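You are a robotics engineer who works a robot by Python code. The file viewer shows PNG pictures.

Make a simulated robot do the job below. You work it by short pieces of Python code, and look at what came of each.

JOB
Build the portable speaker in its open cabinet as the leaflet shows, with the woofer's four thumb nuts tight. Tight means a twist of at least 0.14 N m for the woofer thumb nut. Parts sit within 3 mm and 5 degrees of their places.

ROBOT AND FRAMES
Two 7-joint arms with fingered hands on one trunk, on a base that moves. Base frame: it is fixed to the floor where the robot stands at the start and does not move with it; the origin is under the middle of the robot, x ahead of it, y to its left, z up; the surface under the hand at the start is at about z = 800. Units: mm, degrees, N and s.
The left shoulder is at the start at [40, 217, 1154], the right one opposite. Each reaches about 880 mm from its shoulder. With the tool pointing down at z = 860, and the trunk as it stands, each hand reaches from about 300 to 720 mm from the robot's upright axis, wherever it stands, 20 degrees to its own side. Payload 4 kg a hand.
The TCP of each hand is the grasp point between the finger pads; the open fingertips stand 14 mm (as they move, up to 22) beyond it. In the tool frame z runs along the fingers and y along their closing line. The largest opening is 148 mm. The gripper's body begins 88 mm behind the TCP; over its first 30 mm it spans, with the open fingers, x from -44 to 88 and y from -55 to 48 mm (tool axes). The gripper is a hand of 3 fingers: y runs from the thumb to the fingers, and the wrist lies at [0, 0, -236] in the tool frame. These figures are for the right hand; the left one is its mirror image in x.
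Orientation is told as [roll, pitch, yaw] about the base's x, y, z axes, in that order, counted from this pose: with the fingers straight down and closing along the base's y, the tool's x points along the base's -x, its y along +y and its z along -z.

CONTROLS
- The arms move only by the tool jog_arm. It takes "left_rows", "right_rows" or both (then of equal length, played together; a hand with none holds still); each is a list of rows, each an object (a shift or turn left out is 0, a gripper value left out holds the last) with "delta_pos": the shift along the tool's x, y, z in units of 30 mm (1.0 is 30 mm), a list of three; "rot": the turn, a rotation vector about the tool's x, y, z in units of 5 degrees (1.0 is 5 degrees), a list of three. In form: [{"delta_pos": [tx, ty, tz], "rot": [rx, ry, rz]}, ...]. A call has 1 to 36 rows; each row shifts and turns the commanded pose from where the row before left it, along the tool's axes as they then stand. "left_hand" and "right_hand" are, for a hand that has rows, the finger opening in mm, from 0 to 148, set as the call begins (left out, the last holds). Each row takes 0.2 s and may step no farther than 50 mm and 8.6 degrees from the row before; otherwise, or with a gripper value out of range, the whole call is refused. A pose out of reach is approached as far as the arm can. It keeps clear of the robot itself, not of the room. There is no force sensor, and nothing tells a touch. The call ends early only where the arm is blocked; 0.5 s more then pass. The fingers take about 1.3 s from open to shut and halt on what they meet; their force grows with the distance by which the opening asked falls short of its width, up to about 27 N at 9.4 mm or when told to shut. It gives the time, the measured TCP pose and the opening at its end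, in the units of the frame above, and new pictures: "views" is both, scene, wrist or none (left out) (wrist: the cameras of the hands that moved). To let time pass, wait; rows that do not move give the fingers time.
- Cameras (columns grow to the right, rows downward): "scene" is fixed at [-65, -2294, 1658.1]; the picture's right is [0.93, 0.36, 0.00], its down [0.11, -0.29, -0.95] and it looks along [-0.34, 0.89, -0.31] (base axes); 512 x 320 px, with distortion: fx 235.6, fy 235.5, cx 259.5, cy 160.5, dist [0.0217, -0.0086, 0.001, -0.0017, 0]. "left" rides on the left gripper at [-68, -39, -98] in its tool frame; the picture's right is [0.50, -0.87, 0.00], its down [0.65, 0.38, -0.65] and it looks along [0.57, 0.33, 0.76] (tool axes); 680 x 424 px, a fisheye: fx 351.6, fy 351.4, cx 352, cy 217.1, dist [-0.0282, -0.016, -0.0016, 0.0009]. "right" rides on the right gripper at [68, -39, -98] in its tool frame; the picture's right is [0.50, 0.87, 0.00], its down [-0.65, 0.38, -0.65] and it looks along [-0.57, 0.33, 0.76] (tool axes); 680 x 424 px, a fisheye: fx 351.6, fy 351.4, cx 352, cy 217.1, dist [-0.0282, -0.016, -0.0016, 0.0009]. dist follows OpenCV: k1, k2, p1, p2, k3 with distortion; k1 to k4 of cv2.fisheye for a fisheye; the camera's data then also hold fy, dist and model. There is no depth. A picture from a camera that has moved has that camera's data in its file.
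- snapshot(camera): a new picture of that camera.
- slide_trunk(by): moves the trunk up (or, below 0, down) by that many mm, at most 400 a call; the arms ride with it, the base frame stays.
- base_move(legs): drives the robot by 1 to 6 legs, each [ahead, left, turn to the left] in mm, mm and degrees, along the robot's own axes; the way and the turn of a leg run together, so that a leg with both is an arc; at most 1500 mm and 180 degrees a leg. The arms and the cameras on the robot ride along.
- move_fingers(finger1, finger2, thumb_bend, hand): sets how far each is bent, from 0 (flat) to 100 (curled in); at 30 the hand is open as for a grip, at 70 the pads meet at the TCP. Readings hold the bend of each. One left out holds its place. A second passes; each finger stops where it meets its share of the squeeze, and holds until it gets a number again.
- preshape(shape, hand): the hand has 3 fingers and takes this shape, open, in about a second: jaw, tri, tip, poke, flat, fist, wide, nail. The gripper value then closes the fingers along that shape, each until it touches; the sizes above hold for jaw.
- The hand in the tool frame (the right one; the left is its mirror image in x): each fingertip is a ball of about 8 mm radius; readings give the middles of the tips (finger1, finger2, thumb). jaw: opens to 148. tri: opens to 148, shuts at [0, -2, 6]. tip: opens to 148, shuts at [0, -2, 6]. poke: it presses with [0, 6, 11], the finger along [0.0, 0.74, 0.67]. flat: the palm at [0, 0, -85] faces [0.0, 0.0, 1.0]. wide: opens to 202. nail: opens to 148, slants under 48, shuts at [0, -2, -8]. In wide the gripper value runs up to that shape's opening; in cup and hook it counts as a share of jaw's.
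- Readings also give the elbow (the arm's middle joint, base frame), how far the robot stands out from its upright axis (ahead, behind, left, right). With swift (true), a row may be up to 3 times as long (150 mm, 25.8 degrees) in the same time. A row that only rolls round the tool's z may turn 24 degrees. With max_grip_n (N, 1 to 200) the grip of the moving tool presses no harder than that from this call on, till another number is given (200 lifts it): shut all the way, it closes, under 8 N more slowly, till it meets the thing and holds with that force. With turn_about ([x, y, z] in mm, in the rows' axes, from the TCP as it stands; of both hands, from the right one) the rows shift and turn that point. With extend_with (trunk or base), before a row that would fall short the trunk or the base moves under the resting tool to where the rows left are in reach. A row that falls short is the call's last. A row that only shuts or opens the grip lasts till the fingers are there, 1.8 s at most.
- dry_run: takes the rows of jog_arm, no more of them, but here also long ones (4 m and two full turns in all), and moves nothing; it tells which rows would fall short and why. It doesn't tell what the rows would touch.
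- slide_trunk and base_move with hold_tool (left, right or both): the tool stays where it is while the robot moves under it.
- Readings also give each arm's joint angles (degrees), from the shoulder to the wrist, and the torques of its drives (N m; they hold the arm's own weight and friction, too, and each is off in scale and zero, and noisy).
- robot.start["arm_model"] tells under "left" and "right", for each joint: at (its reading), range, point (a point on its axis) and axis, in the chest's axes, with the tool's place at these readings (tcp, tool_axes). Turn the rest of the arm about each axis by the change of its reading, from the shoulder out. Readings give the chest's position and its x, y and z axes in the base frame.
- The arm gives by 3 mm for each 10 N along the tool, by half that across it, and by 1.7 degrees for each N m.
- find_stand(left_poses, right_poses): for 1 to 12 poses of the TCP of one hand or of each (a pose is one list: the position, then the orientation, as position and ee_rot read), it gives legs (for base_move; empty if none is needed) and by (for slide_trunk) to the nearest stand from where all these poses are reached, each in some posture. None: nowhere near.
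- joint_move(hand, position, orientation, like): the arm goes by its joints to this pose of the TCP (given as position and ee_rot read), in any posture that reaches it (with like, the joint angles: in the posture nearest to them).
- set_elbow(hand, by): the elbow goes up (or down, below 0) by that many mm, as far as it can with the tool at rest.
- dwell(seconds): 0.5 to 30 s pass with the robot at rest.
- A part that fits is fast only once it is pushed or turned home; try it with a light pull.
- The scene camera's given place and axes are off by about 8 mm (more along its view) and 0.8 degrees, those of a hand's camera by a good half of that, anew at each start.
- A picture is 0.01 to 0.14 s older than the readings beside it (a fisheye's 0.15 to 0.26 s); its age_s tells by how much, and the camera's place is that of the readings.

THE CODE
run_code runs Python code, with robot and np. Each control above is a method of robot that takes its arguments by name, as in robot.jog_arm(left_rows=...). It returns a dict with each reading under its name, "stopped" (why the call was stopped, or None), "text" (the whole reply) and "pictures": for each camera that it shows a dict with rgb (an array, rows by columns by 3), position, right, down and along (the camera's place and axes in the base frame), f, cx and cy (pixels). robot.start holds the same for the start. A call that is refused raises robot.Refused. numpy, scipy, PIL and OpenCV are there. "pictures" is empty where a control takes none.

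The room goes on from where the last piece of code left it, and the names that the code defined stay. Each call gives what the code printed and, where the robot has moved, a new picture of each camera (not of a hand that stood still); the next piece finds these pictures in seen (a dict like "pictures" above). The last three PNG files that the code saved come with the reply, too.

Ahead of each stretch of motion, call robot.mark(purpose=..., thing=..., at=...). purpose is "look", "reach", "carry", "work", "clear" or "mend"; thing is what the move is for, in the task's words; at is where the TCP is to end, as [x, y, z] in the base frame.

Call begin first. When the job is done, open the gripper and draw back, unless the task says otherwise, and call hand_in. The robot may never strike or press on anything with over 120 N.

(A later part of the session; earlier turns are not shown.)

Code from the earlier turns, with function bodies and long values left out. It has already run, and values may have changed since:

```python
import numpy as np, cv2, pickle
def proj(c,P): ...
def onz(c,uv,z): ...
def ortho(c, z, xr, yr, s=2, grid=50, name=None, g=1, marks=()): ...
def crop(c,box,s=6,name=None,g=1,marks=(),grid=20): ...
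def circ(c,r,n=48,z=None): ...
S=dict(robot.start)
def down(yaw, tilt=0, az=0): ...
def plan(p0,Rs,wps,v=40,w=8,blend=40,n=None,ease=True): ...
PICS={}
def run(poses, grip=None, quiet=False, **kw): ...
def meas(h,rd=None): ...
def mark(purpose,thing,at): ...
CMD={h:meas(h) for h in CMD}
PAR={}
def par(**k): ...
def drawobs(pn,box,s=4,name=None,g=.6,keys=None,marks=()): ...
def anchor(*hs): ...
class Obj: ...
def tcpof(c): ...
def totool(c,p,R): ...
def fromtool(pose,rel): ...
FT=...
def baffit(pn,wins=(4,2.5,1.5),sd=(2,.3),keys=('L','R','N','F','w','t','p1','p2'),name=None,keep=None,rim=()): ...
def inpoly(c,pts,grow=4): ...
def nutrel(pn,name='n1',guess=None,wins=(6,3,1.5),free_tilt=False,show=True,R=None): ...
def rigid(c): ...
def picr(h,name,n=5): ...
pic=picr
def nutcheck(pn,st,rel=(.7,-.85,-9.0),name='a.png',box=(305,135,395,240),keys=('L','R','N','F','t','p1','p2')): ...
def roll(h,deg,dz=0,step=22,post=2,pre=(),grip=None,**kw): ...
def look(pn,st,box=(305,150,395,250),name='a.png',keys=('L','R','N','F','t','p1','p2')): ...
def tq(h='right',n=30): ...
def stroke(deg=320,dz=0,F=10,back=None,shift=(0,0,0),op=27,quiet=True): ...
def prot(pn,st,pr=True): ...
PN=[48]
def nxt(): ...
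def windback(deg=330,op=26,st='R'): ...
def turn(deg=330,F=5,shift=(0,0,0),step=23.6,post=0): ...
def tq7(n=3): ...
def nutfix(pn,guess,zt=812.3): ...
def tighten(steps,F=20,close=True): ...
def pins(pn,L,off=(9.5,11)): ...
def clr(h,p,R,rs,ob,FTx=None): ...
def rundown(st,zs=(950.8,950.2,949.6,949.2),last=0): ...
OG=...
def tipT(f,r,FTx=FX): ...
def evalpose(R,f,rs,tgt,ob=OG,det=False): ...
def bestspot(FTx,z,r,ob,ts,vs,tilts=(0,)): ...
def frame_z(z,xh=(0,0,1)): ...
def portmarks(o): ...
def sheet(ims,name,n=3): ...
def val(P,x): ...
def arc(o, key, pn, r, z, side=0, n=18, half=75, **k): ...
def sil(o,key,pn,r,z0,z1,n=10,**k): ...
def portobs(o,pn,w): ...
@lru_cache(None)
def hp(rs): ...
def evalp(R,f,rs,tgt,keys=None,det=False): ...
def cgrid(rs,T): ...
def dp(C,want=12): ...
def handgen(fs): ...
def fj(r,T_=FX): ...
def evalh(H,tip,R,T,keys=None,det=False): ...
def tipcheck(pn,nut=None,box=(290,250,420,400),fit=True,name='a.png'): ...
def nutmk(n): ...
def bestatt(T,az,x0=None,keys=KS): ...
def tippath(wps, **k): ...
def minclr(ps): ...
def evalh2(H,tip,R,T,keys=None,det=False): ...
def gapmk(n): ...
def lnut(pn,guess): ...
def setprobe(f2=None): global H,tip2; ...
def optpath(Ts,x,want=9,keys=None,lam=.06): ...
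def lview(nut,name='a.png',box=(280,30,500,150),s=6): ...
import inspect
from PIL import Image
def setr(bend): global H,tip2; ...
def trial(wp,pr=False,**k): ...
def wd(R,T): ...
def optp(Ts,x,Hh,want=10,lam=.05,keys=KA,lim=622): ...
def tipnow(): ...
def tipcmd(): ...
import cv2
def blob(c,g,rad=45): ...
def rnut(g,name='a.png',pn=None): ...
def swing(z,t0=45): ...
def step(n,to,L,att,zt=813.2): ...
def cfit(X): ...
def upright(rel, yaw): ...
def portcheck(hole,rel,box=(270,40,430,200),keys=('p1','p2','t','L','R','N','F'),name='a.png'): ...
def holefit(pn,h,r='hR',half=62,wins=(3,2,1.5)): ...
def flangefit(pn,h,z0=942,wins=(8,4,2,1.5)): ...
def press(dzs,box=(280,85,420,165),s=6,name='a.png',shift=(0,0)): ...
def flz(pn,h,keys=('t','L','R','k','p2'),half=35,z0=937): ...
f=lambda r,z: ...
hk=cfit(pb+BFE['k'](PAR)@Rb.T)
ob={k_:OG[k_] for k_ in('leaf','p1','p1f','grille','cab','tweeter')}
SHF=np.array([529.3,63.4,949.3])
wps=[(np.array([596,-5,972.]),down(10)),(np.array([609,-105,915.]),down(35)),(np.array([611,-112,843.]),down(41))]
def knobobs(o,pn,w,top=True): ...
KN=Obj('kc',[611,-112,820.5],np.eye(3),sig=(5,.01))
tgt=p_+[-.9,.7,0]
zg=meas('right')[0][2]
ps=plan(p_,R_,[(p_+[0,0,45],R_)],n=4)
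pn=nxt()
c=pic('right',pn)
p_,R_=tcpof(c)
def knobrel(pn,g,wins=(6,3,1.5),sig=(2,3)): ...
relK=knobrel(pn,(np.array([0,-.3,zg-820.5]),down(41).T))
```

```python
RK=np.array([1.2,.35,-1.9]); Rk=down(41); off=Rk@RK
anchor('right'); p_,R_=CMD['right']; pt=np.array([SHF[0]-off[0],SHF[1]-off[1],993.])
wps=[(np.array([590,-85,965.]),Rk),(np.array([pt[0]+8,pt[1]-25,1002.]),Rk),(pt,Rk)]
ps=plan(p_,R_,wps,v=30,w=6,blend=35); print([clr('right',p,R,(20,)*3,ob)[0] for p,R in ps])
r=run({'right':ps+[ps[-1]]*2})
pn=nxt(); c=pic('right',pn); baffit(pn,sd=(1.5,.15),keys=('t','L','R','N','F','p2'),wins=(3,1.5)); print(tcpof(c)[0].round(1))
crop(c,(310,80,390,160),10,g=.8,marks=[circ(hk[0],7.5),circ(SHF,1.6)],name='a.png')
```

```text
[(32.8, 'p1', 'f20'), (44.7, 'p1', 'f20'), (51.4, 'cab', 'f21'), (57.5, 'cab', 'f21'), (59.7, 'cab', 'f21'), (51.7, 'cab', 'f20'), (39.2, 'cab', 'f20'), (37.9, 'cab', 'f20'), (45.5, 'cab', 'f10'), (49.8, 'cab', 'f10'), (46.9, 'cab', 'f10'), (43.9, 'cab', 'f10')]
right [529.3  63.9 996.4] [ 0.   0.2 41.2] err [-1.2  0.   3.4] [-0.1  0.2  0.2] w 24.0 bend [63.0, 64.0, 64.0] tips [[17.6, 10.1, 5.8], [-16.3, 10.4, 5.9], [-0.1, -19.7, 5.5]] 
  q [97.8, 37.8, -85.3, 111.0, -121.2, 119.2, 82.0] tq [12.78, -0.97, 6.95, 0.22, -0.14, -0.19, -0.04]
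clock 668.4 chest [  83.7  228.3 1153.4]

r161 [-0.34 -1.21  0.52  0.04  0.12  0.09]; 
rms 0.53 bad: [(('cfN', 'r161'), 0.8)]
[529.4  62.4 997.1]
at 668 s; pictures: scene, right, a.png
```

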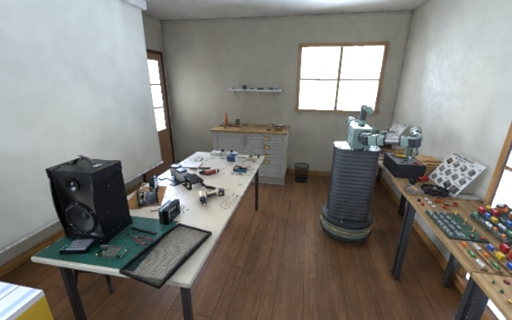

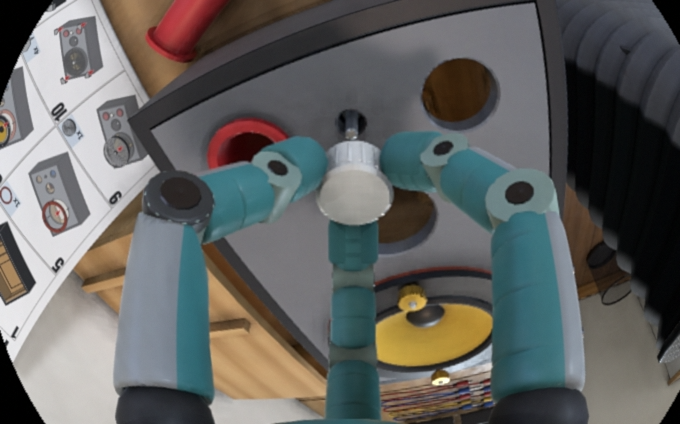

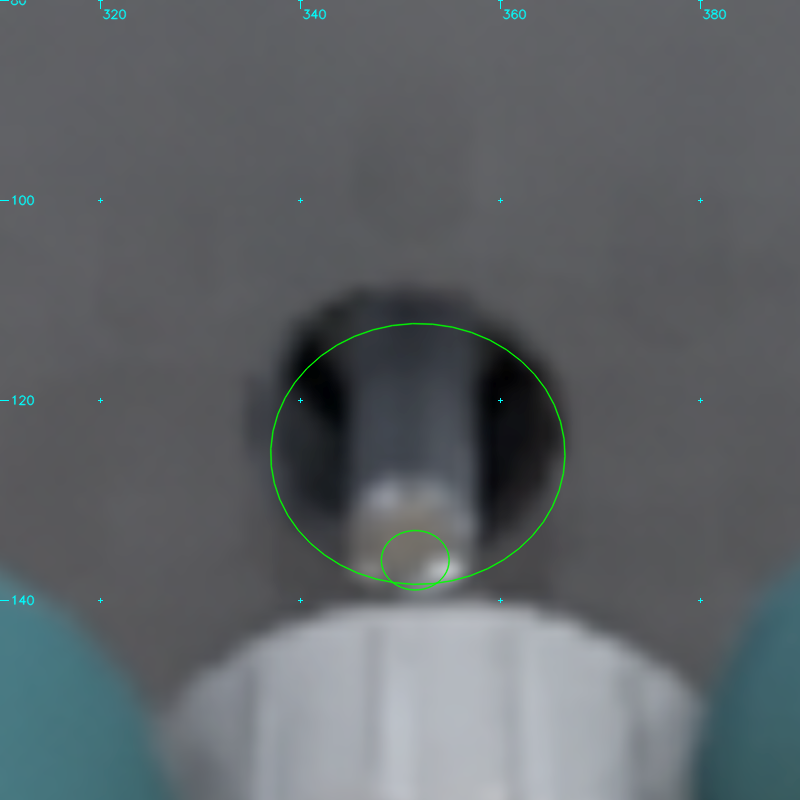

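```python
c=PICS['r161']; cam=c['position']; dd=np.r_[(cam-SHF)[:2],0]; dd/=np.linalg.norm(dd)
tipc=onz(c,(351.3,134.7),949.3); ne=onz(c,(350.6,108.7),934.8); print(tipc.round(2),ne.round(2),(ne-tipc).round(2)); NE=(ne-tipc)[:2]
p_,R_=CMD['right']; tgt=p_+[.3,.3,0]; tgt[2]=966
ps=plan(p_,R_,[(tgt,R_)],n=5); run({'right':ps+[ps[-1]]*2})
pn=nxt(); c=pic('right',pn); baffit(pn,sd=(1.5,.15),keys=('t','L','R','F','p2'),wins=(3,1.5)); p1,R1=tcpof(c); print(p1.round(1),(p1+R1@RK-tipc).round(1))
crop(c,(310,100,390,180),10,g=.8,marks=[circ([tipc[0],tipc[1],934.8],np.linalg.norm(NE))],name='a.png')
```

```text
[529.15  62.72 949.3 ] [527.03  55.7  934.8 ] [ -2.12  -7.01 -14.5 ]
right [529.   64.6 968.3] [ 0.1  0.2 41.2] err [-1.8  0.4  2.3] [-0.1  0.2  0.2] w 24.1 bend [64.0, 64.0, 64.0] tips [[16.7, 10.4, 5.3], [-17.3, 9.2, 6.2], [-0.1, -18.6, 5.7]] 
  q [94.6, 38.4, -86.0, 112.1, -123.0, 116.7, 83.5] tq [12.64, -0.54, 6.88, -0.26, -0.14, -0.08, -0.1]
clock 669.8 chest [  83.6  228.2 1153.4]

r162 [-0.4  -0.92  1.03  0.06 -0.01  0.16]; 
rms 0.34 bad: []
[528.6  63.2 969.8] [-1.7 -0.1 22.4]
at 670 s; pictures: scene, right, a.png
```

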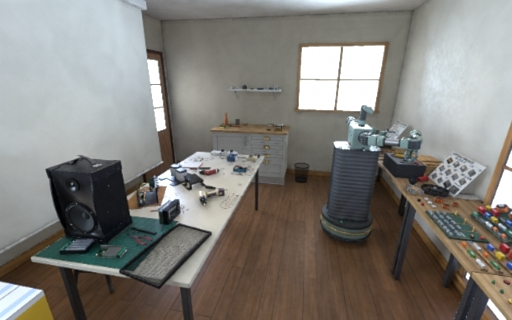

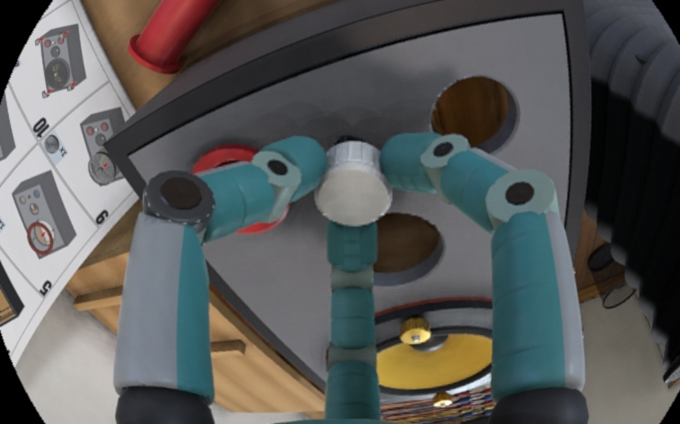

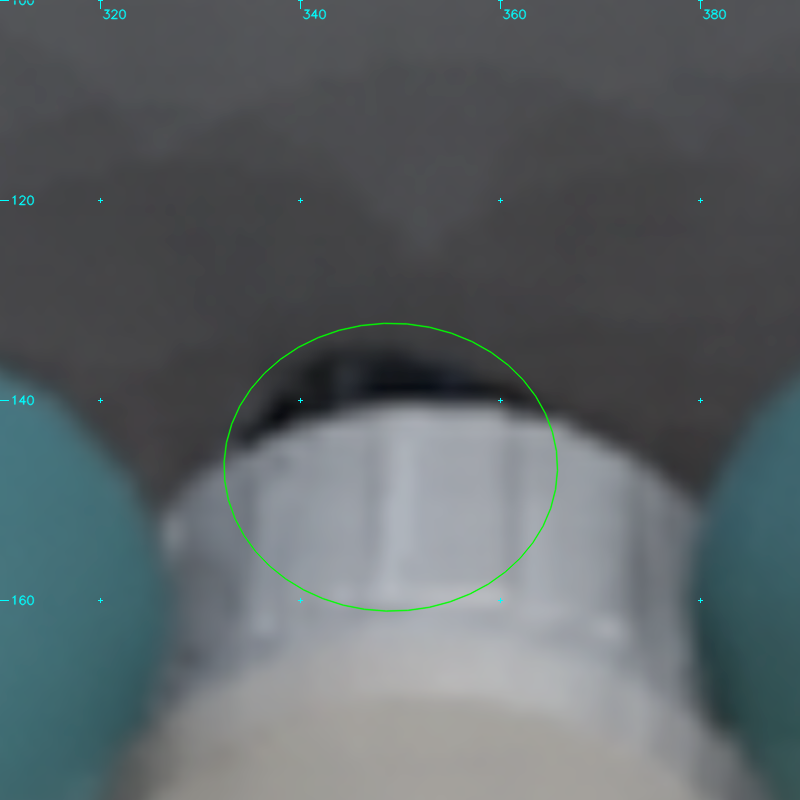

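```python
p_,R_=CMD['right']; tgt=p_+[1.6,.2,-2.5]
ps=plan(p_,R_,[(tgt,R_)],n=2); run({'right':ps+[ps[-1]]*2})
pn=nxt(); c=pic('right',pn); baffit(pn,sd=(1.5,.15),keys=('t','L','R','F','p2'),wins=(3,1.5)); p1,R1=tcpof(c); print(p1.round(1),(p1+R1@RK-tipc).round(1))
crop(c,(310,100,390,180),10,g=.8,marks=[circ([tipc[0],tipc[1],934.8],np.linalg.norm(NE))],name='a.png')
```

```text
right [532.3  64.3 968.2] [ 0.1  0.2 41.2] err [-0.1 -0.1  4.7] [-0.1  0.2  0.2] w 24.1 bend [64.0, 64.0, 64.0] tips [[16.7, 10.4, 5.3], [-17.3, 9.2, 6.2], [-0.1, -18.6, 5.7]] 
  q [94.4, 38.2, -86.1, 111.7, -123.2, 116.5, 83.4] tq [12.62, -1.19, 6.54, -0.39, -0.19, -0.19, -0.06]
clock 670.7 chest [  83.7  228.3 1153.4]

r163 [-1.19 -1.39 -0.15  0.08  0.13 -0.01]; 
rms 0.56 bad: []
[530.5  62.7 968. ] [ 0.2 -0.5 20.6]
at 671 s; pictures: scene, a.png
```

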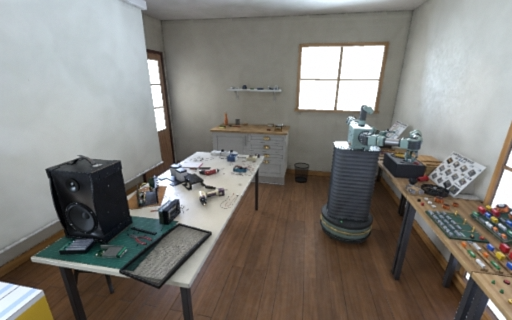

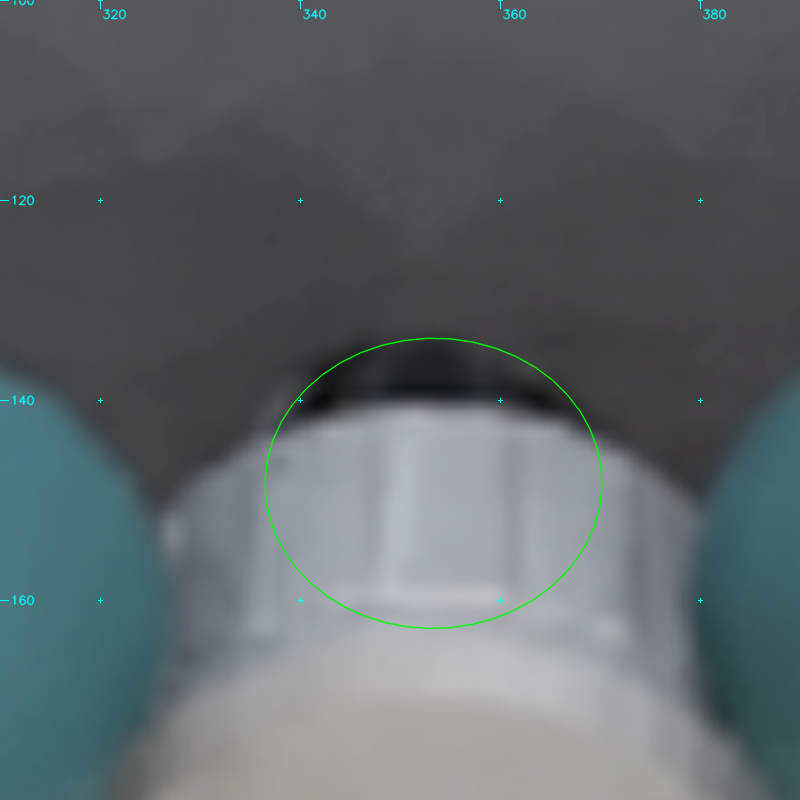

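```python
p_,R_=CMD['right']; tgt=p_+[-.3,.3,-10]
ps=plan(p_,R_,[(tgt,R_)],n=5); run({'right':ps+[ps[-1]]*2})
pn=nxt(); c=pic('right',pn); baffit(pn,sd=(1.5,.15),keys=('t','L','R','F','p2'),wins=(3,1.5)); p1,R1=tcpof(c); rk=knobrel(pn,relK,wins=(4,2,1.5)); print(p1.round(1),(p1+R1@RK-tipc).round(1),rk[0].round(1),rk[1][:,2].round(3))
crop(c,(290,110,410,240),6,g=.8,name='a.png')
```

```text
right [531.2  63.9 956.8] [ 0.   0.2 41.2] err [-0.8 -0.8  3.3] [-0.1  0.2  0.2] w 23.7 bend [64.0, 64.0, 64.0] tips [[17.9, 10.5, 5.7], [-15.8, 10.6, 6.5], [-0.1, -18.6, 5.7]] 
  q [93.1, 38.3, -86.4, 111.9, -124.0, 115.5, 83.9] tq [12.96, 0.28, 6.73, 0.05, -0.2, -0.22, -0.03]
clock 672.2 chest [  83.4  228.3 1153.4]

r164 [-0.53 -0.02 -0.84  0.08  0.07  0.14]; 
rms 0.33 bad: []
[531.   63.3 956.2] [0.8 0.1 8.8] [ 1.9  0.1 -2.9] [-0.02  -0.001 -1.   ]
at 672 s; pictures: scene, right, a.png
```

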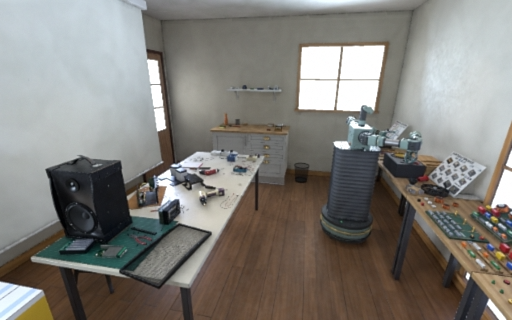

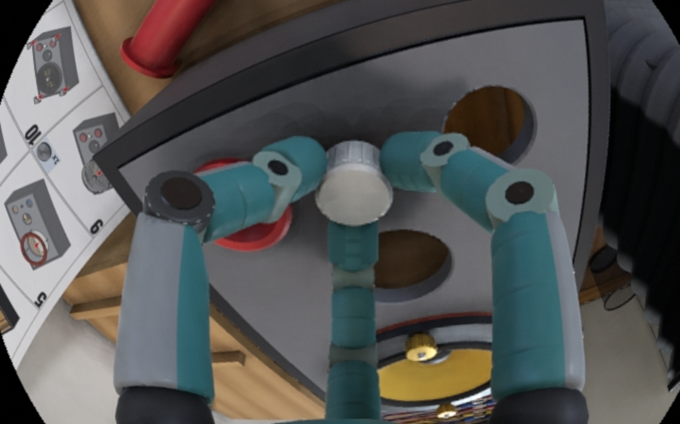

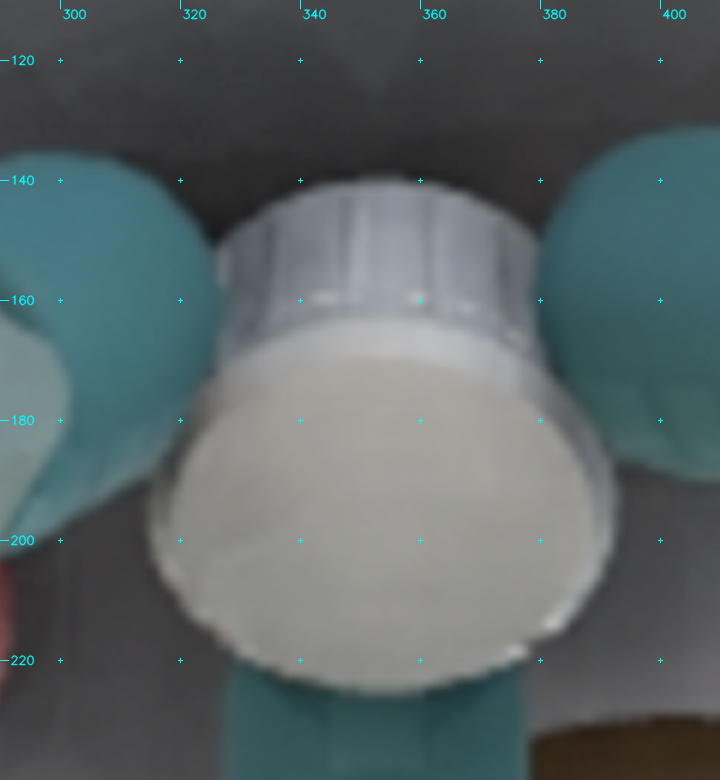

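```python
mark('work','knob (press home)',[530,63,950])
r=run({'right':[CMD['right']]},{'right':0},max_grip_n=20,quiet=True); print(S['right_fingertips'])
def kst(pn):
    c=PICS[pn]; baffit(pn,sd=(1.5,.15),keys=('t','L','R','F','p2'),wins=(3,1.5)); p1,R1=tcpof(c); rk=knobrel(pn,relK,wins=(6,3,1.5)); print(pn,'tcp',p1.round(1),'knob top',(p1+R1@rk[0]).round(1),rk[0].round(1))
pn=press([7],box=(290,110,410,240)); kst(pn)
```

```text
[[16.5, 9.7, 4.6], [-16.2, 9.5, 5.2], [-0.7, -17.9, 4.7]]
r165 cmd [532.   64.7 946.5] tcp [531.8  64.1 952.2] tq [9.93, -1.14, 5.0, -0.11] [[16.5, 9.7, 4.6], [-15.4, 10.1, 5.2], [-0.7, -17.9, 4.7]] None

r165 [-0.63 -0.89  0.88  0.04  0.25  0.12]; 
rms 0.48 bad: [(('cft', 'r165'), 0.9), (('cfp2', 'r165'), 1.0)]
r165 tcp [531.4  62.6 953.1] knob top [529.8  61.6 956.7] [ 1.8  0.3 -3.6]
at 674 s; pictures: scene, right, a.png
```

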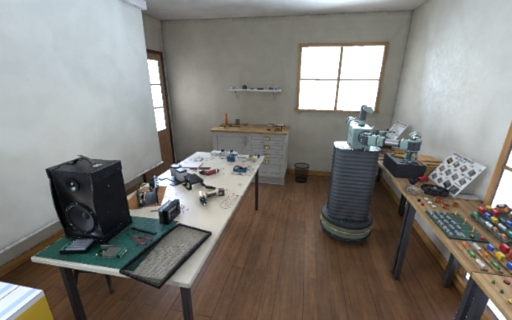

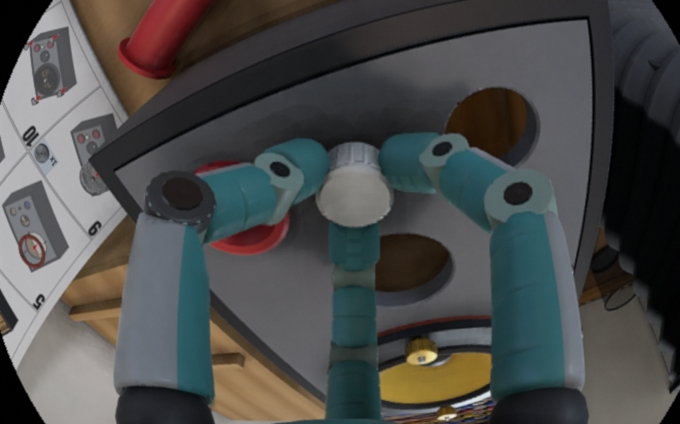

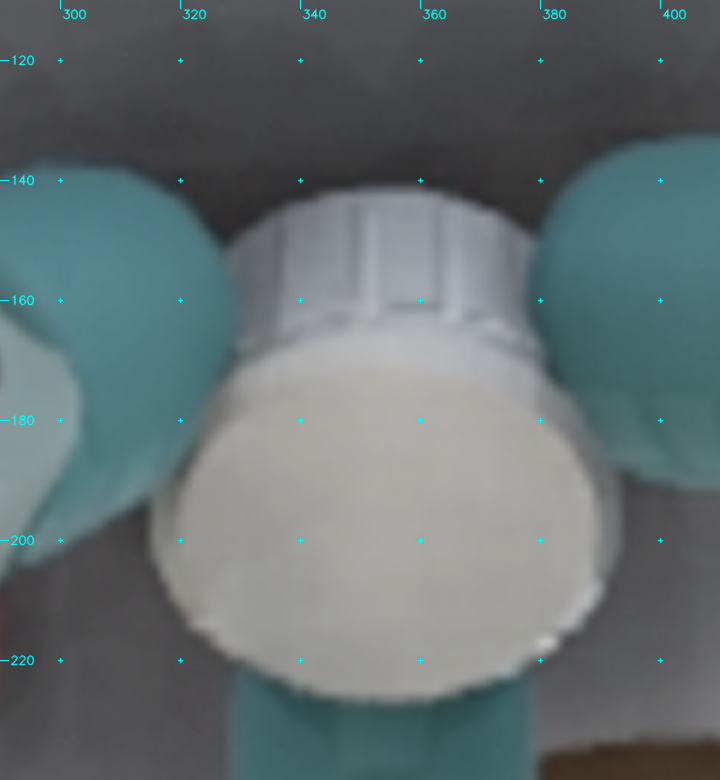

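```python
pn=press([5,10],box=(290,110,410,240),s=5); kst('r%d'%(PN[0]-2)); kst(pn)
```

```text
r166 cmd [532.   64.7 941.5] tcp [531.7  63.9 951.1] tq [7.7, -1.68, 3.22, 0.23] [[16.4, 8.8, 5.9], [-15.4, 10.1, 5.2], [-0.7, -17.9, 4.7]] None
r167 cmd [532.   64.7 936.5] tcp [532.5  65.3 951.1] tq [4.14, -0.81, 0.28, 0.12] [[16.4, 8.8, 5.9], [-15.8, 9.0, 3.6], [-0.7, -17.9, 4.7]] None

r166 [-1.12 -1.01  0.11  0.05  0.05  0.05]; 
rms 0.43 bad: [(('cft', 'r166'), 0.9)]
r166 tcp [530.8  62.6 951.3] knob top [529.2  61.5 955.9] [ 1.9  0.2 -4.6]

r167 [-0.94 -0.56 -0.98  0.01  0.15  0.13]; 
rms 0.38 bad: []
r167 tcp [531.1  64.1 950.4] knob top [529.5  62.8 955.5] [ 2.   0.1 -5.2]
at 675 s; pictures: scene, a.png
```

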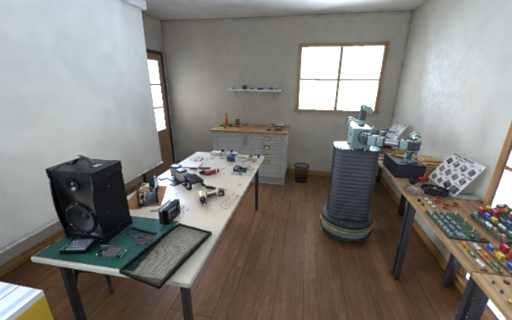

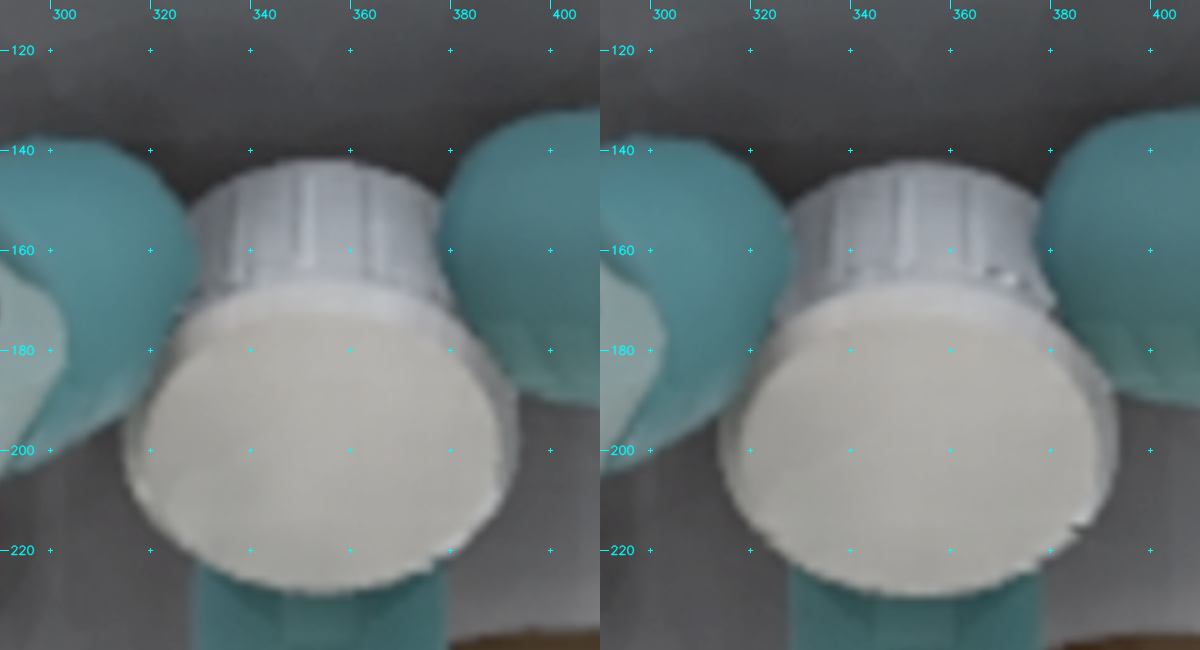

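```python
mark('work','knob (light pull to test the fit)',[531,64,959])
p_,R_=CMD['right']; p1=np.array([p_[0],p_[1],950.]); run({'right':plan(p_,R_,[(p1,R_)],n=3)},quiet=True)
r=run({'right':[CMD['right']]},{'right':0},max_grip_n=3,quiet=True); print(S['right_fingertips'],meas('right')[0].round(1),S['right_joint torques'][:3])
pn=nxt(); pic('right',pn); kst(pn)
pn=press([-9],box=(290,110,410,240)); 
c=PICS[pn]; crop(c,(290,110,410,240),6,g=.8,marks=[circ([529.3,62.8,955.5],13.5)],name='a.png')
```

```text
[[18.0, 10.1, 5.4], [-16.9, 8.7, 4.9], [0.8, -19.0, 5.3]] [531.7  62.9 953.1] [13.62, -0.6, 7.04]

r168 [-0.54 -0.81 -0.55  0.06 -0.02  0.1 ]; 
rms 0.51 bad: [(('cft', 'r168'), 0.9)]
r168 tcp [530.9  62.2 953. ] knob top [529.4  60.5 956.3] [ 2.2 -0.3 -3.3]
r169 cmd [532.   64.7 959. ] tcp [531.   64.3 961.6] tq [13.86, -0.36, 7.09, -0.34] [[18.6, 10.4, 5.9], [-17.0, 9.2, 5.4], [0.1, -19.1, 6.1]] None
at 679 s; pictures: scene, right, a.png
```

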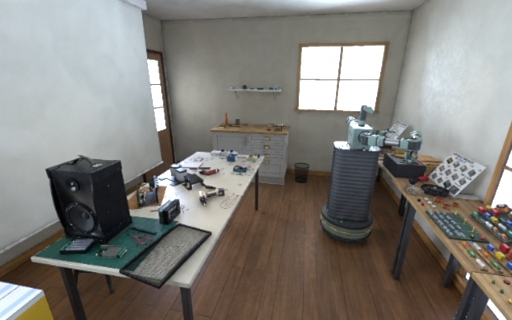

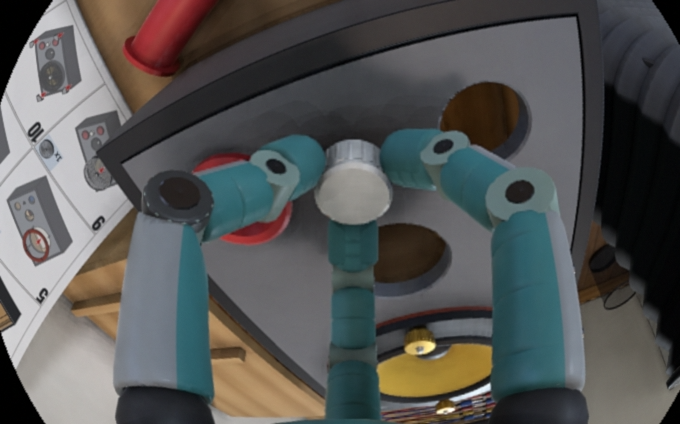

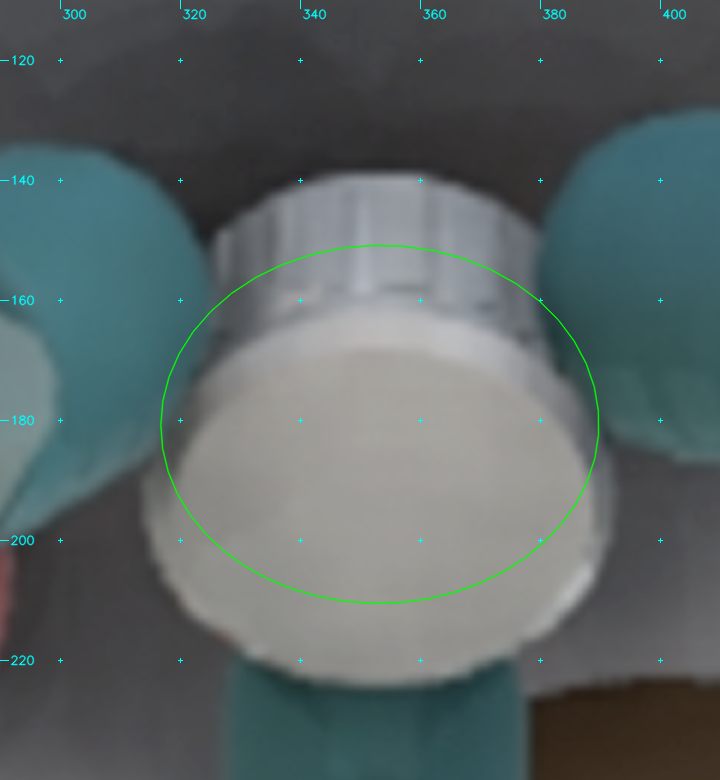

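```python
mark('mend','knob (lift clear and set on again)',[531,64,953])
p_,R_=CMD['right']
r=run({'right':[(p_,R_)]},{'right':0},max_grip_n=8,quiet=True)
ps=[(p_+[0,0,dz],R_) for dz in(4,8,10,10,8,5,3.5,3.5)]; run({'right':ps})
pn=nxt(); c=pic('right',pn); baffit(pn,sd=(1.5,.15),keys=('t','L','R','F','p2'),wins=(3,1.5)); p1,R1=tcpof(c); print(p1.round(1),(p1+R1@RK-tipc).round(1))
crop(c,(310,100,390,180),10,g=.8,marks=[circ([tipc[0],tipc[1],934.8],np.linalg.norm(NE))],name='a.png')
```

```text
right [531.9  64.2 967. ] [ 0.3  0.2 41.3] err [-0.2 -0.5  4.5] [0.1 0.3 0.3] w 23.0 bend [63.0, 65.0, 64.0] tips [[17.6, 9.2, 5.1], [-16.4, 10.2, 4.9], [-0.7, -18.7, 6.1]] 
  q [94.3, 38.2, -86.1, 111.8, -123.2, 116.4, 83.6] tq [13.61, -0.87, 7.14, -0.08, -0.18, -0.11, 0.03]
clock 681.0 chest [  83.2  227.5 1152.7]

r170 [-1.04 -1.5   0.65  0.03  0.15 -0.03]; 
rms 0.55 bad: []
[530.3  62.1 967.6] [ 0.  -1.2 20.2]
at 681 s; pictures: scene, right, a.png
```

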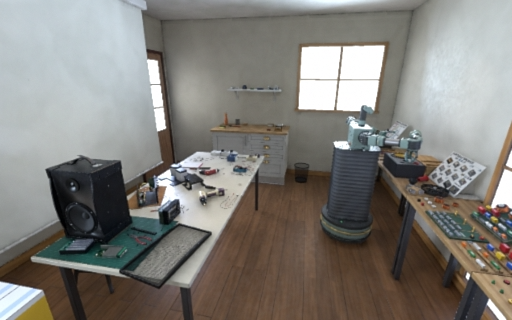

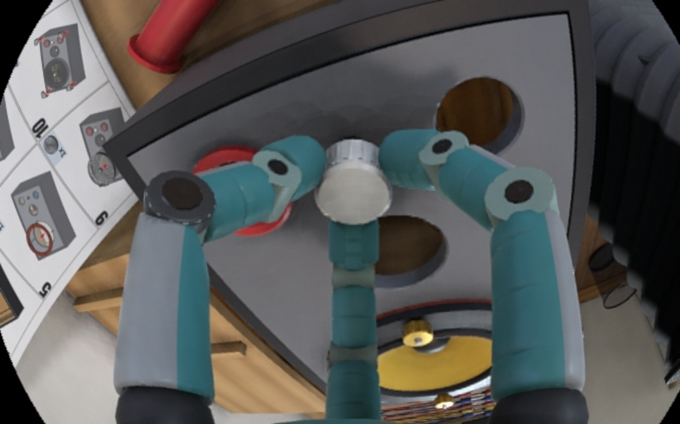

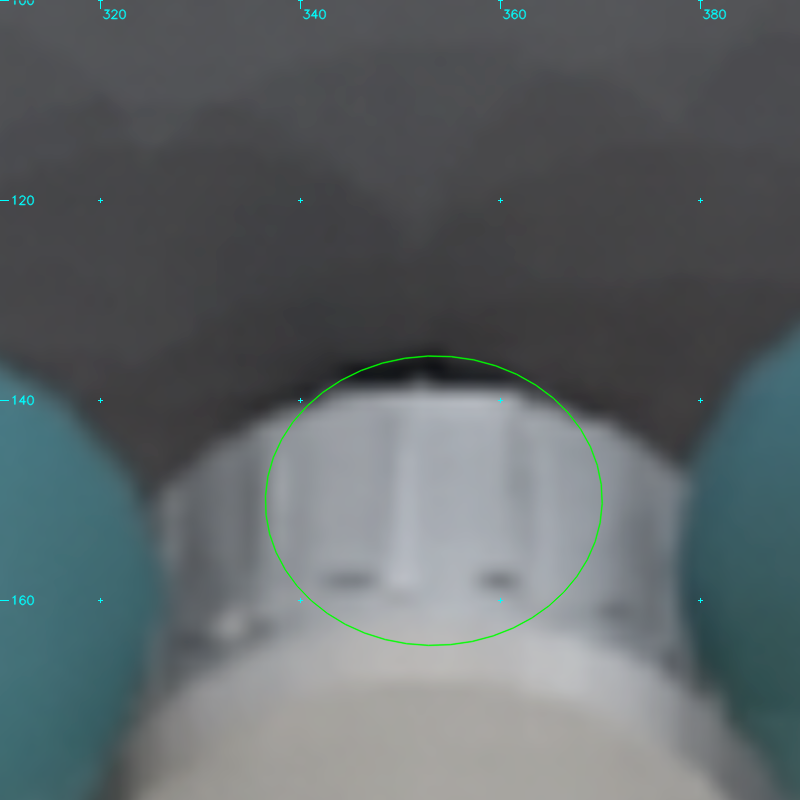

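```python
p_,R_=CMD['right']; tgt=np.array([p_[0],p_[1]+.6,949.])
run({'right':plan(p_,R_,[(tgt,R_)],n=6)+[(tgt,R_)]})
pn=nxt(); pic('right',pn); kst(pn)
run({'right':[(tgt,R_)]*2},{'right':36},quiet=True)
pn=nxt(); c=pic('right',pn); kst(pn); print(S['right_fingertips'],meas('right')[0].round(1)); crop(c,(290,110,410,240),6,g=.8,name='a.png')
```

```text
right [530.8  64.  954.8] [ 0.2  0.2 41.3] err [-1.2 -1.3  5.8] [0.  0.3 0.3] w 22.9 bend [63.0, 65.0, 64.0] tips [[17.6, 9.2, 5.1], [-16.3, 9.4, 5.0], [-0.7, -18.7, 6.1]] 
  q [92.7, 38.4, -86.5, 112.3, -124.2, 115.2, 84.3] tq [13.52, -0.12, 6.9, 0.27, -0.12, -0.13, 0.01]
clock 682.5 chest [  83.2  227.5 1152.7]

r171 [-0.48 -1.18  0.14  0.06  0.11 -0.02]; 
rms 0.53 bad: []
r171 tcp [530.1  62.1 953.9] knob top [528.7  60.3 956.9] [ 2.3 -0.4 -3. ]

r172 [-0.34  0.01 -0.79  0.09  0.11  0.11]; 
rms 0.41 bad: [(('cfp2', 'r172'), 1.0)]
r172 tcp [530.6  63.5 952.7] knob top [528.7  61.9 955.8] [ 2.5  0.1 -3. ]
[[23.2, 12.7, 6.1], [-22.1, 13.3, 6.4], [0.4, -25.2, 6.3]] [531.1  64.2 954.5]
at 684 s; pictures: scene, right, a.png
```

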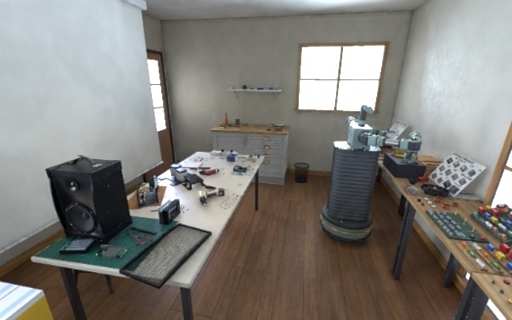

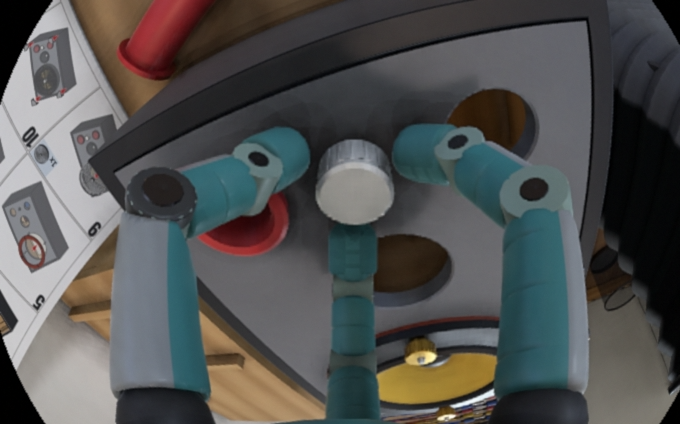

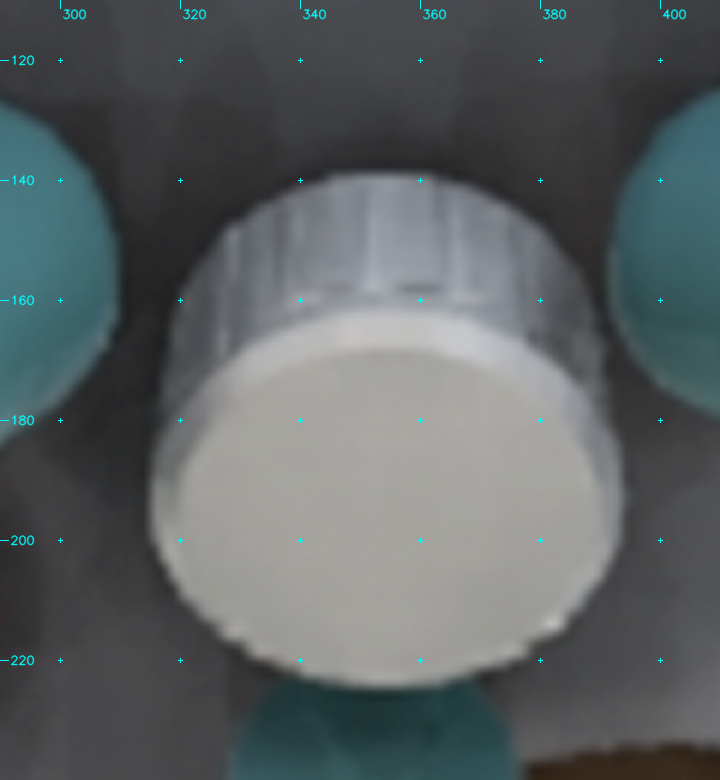

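```python
mark('work','knob (press home)',[530,63,968])
p_,R_=CMD['right']; pu=p_+[-1.3,-.8,0]; pu[2]=972
run({'right':plan(p_,R_,[(pu,R_)],n=3)},quiet=True)
run({'right':[(pu,R_)]},{'right':0},max_grip_n=200,quiet=True); print(S['right_fingertips'],meas('right')[0].round(1),S['right_joint torques'][:3])
pn=nxt(); c=pic('right',pn); k0=pn
pn=press([17,24],box=(290,100,410,220),s=5)
ks=[k0,'r%d'%(PN[0]-2),pn]
for k_ in ks: baffit(k_,sd=(1.5,.15),keys=('t','L','R','F','p2'),wins=(3,1.5)); print(tcpof(PICS[k_])[0].round(1))
sheet([crop(PICS[k_],(300,105,400,205),5,g=.8,marks=[circ([529.2,62.8,938.8],13.5)]) for k_ in ks],'a.png',3)
```

```text
[[4.8, 3.9, 6.5], [-7.1, 3.7, 5.9], [0.2, -5.5, 7.3]] [528.6  62.1 974.6] [12.89, -0.69, 6.52]
r174 cmd [530.7  64.5 955. ] tcp [529.5  63.7 969.8] tq [3.56, -1.01, 0.0, 0.81] [[4.1, 4.9, 6.2], [-6.3, 2.4, 4.7], [-0.4, -5.3, 5.8]] None
r175 cmd [530.7  64.5 948. ] tcp [529.6  63.8 969.5] tq [-1.8, -1.67, -4.07, 1.59] [[4.1, 4.9, 6.2], [-6.3, 2.4, 4.7], [0.9, -4.0, 6.2]] None

r173 [-0.87 -0.06  0.29  0.14  0.06  0.07]; 
rms 0.52 bad: [(('cft', 'r173'), 0.8)]
[528.7  62.  974.6]

r174 [-1.18 -0.28 -0.27  0.11  0.01  0.1 ]; 
rms 0.37 bad: []
[528.3  63.  969.6]

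r175 [-1.4  -0.38 -0.1   0.09  0.01  0.15]; 
rms 0.31 bad: []
[528.3  63.2 969.2]
at 690 s; pictures: scene, right, a.png
```

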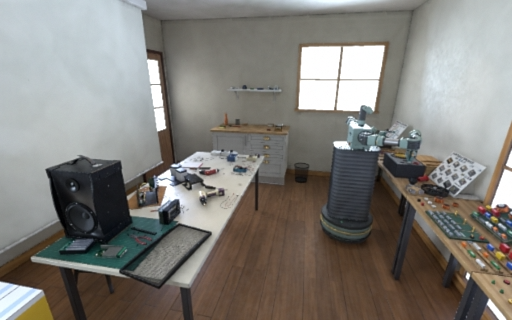

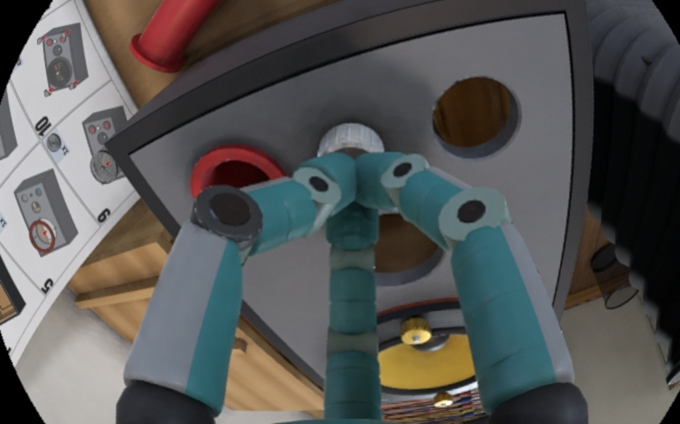

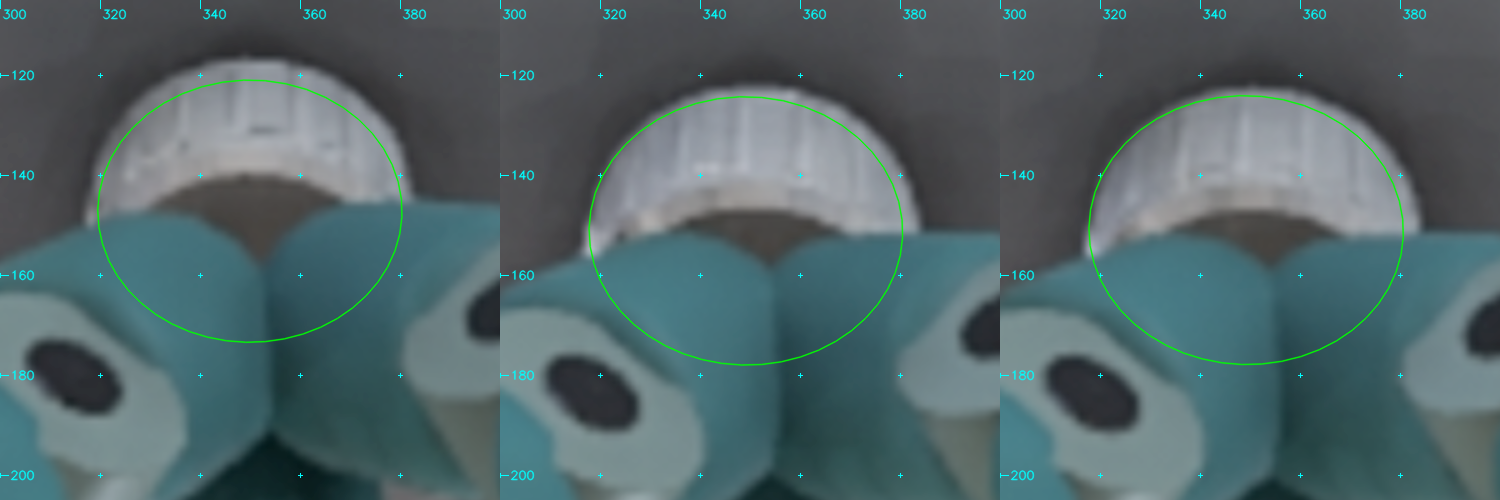

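```python
mark('work','knob (light pull to test the fit)',[530.5,63.5,960])
p_,R_=CMD['right']; pu=np.array([p_[0]+.8,p_[1],971.])
run({'right':plan(p_,R_,[(pu,R_)],n=4)},quiet=True)
run({'right':[(pu,R_)]*2},{'right':38},quiet=True); print(S['right_fingertips'],meas('right')[0].round(1))
pd=np.array([pu[0],pu[1],950.]); run({'right':plan(pu,R_,[(pd,R_)],n=4)+[(pd,R_)]},quiet=True)
pn=nxt(); pic('right',pn); kst(pn); k0=pn
r=run({'right':[CMD['right']]},{'right':0},max_grip_n=2,quiet=True); print(S['right_fingertips'],meas('right')[0].round(1),S['right_joint torques'][:3])
pn=press([-6],box=(290,110,410,240)); kst(pn)
sheet([crop(PICS[k_],(290,110,410,240),6,g=.8,marks=[circ([529.3,62.3,955.8],13.5)]) for k_ in(k0,pn)],'a.png',2)
```

```text
[[23.5, 12.9, 5.5], [-23.2, 13.1, 6.1], [0.0, -27.0, 6.0]] [531.5  63.9 973.8]

r176 [ 0.14 -1.11  1.04  0.06  0.15  0.11]; 
rms 0.47 bad: []
r176 tcp [529.7  61.6 954.5] knob top [528.5  60.4 956.3] [ 1.7 -0.1 -1.8]
[[18.2, 10.0, 5.4], [-17.8, 10.5, 7.2], [0.1, -20.8, 6.0]] [529.9  63.2 953.1] [12.76, -0.29, 6.67]
r177 cmd [531.5  64.5 956. ] tcp [528.9  63.8 958.9] tq [14.13, -0.48, 7.63, 0.05] [[18.2, 10.0, 5.4], [-17.8, 10.5, 7.2], [0.1, -20.8, 6.0]] None

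r177 [-0.18 -0.5  -1.82 -0.    0.08  0.04]; 
rms 0.34 bad: []
r177 tcp [528.6  63.4 957.2] knob top [527.6  62.6 959.7] [ 1.3  0.1 -2.5]
at 696 s; pictures: scene, right, a.png
```

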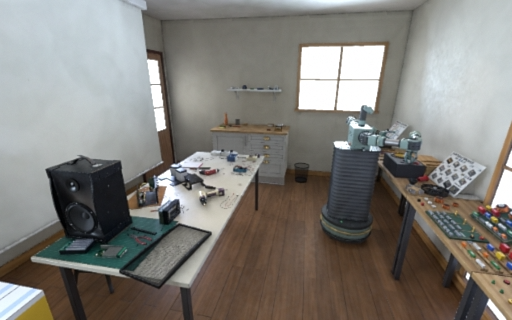

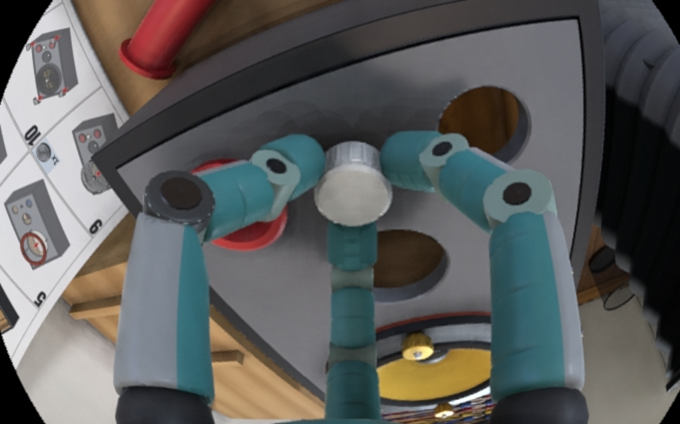

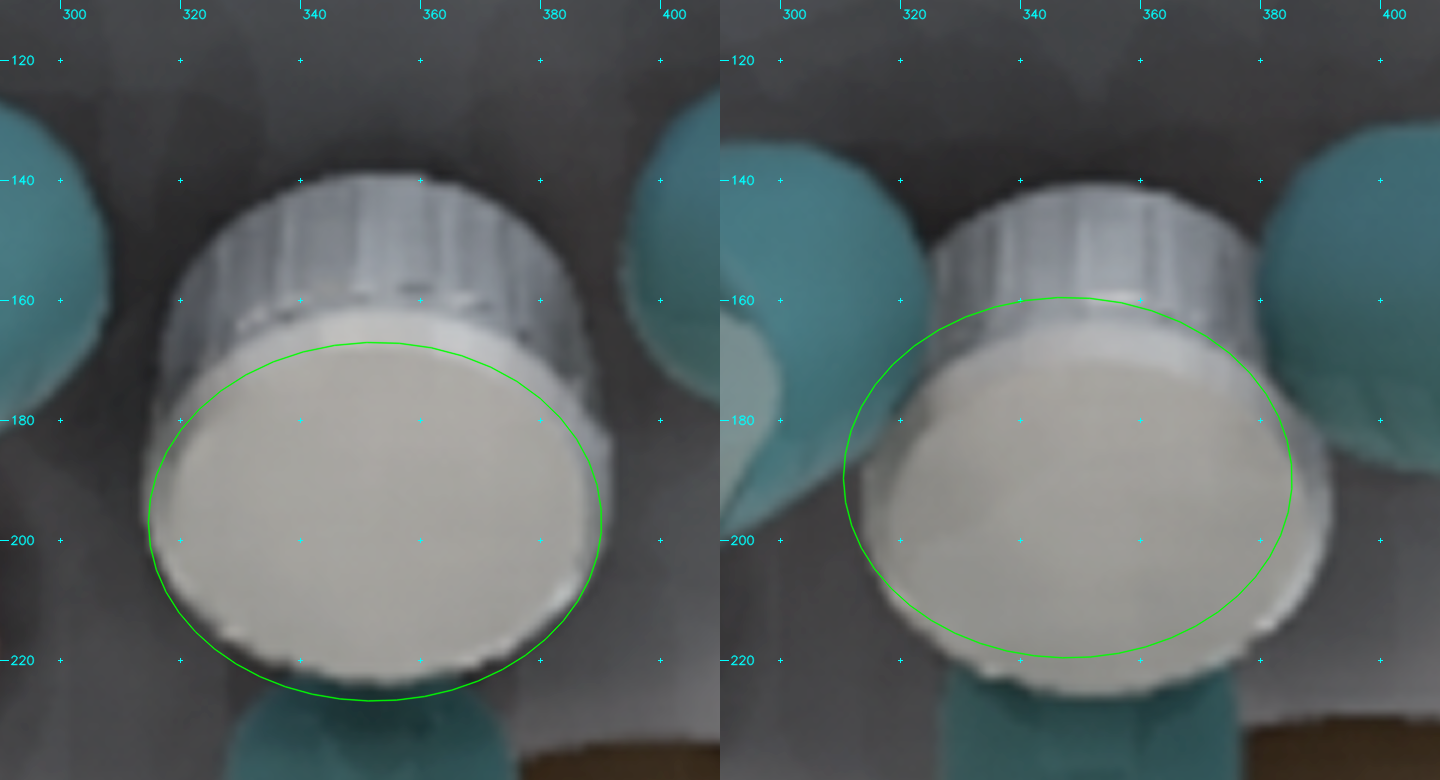

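```python
P8=np.array([791,-275,920.]); nrm=np.array([-.866,0,.5]); L=[]
for k_,c_ in PICS.items():
    if k_[0] not in 'lr': continue
    d_=c_['position']-P8; r_=np.linalg.norm(d_); u=np.ravel(proj(c_,P8))
    if -d_@c_['along']>0 and 30<u[0]<650 and 30<u[1]<394 and d_@nrm/r_>.3: L.append((round(r_/np.sqrt(d_@nrm/r_)),k_,u.round(0).tolist()))
L.sort(); print(L[:14]); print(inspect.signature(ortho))
def leafview(k_,t0,s0,w=62,h=55,sc=6):
    c_=PICS[k_]; ts=t0-np.arange(-w,w,1/sc); ss=s0-np.arange(-h,h,1/sc); T_,S_=np.meshgrid(ts,ss)
    P=np.stack([724+.5*S_,T_,803+.866*S_],-1).reshape(-1,3); uv=np.array(proj(c_,P)).reshape(-1,2)
    im=cv2.remap(c_['rgb'],uv[:,0].reshape(T_.shape).astype(np.float32),uv[:,1].reshape(T_.shape).astype(np.float32),cv2.INTER_CUBIC); return im
ims=[leafview(k_,-275,135,sc=4) for _,k_,_u in L[:9]]
Image.fromarray(np.vstack([np.hstack(ims[i:i+3]) for i in(0,3,6)])).save('a.png')
```

```text
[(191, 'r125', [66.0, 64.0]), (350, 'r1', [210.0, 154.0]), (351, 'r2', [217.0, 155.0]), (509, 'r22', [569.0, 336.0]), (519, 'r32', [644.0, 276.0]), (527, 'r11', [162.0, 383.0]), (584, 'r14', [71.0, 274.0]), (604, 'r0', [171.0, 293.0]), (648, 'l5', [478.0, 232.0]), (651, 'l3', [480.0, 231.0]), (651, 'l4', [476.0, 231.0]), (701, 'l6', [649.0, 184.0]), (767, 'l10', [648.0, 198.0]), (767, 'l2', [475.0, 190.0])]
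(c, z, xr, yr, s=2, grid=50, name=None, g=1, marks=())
at 696 s; pictures: a.png
```

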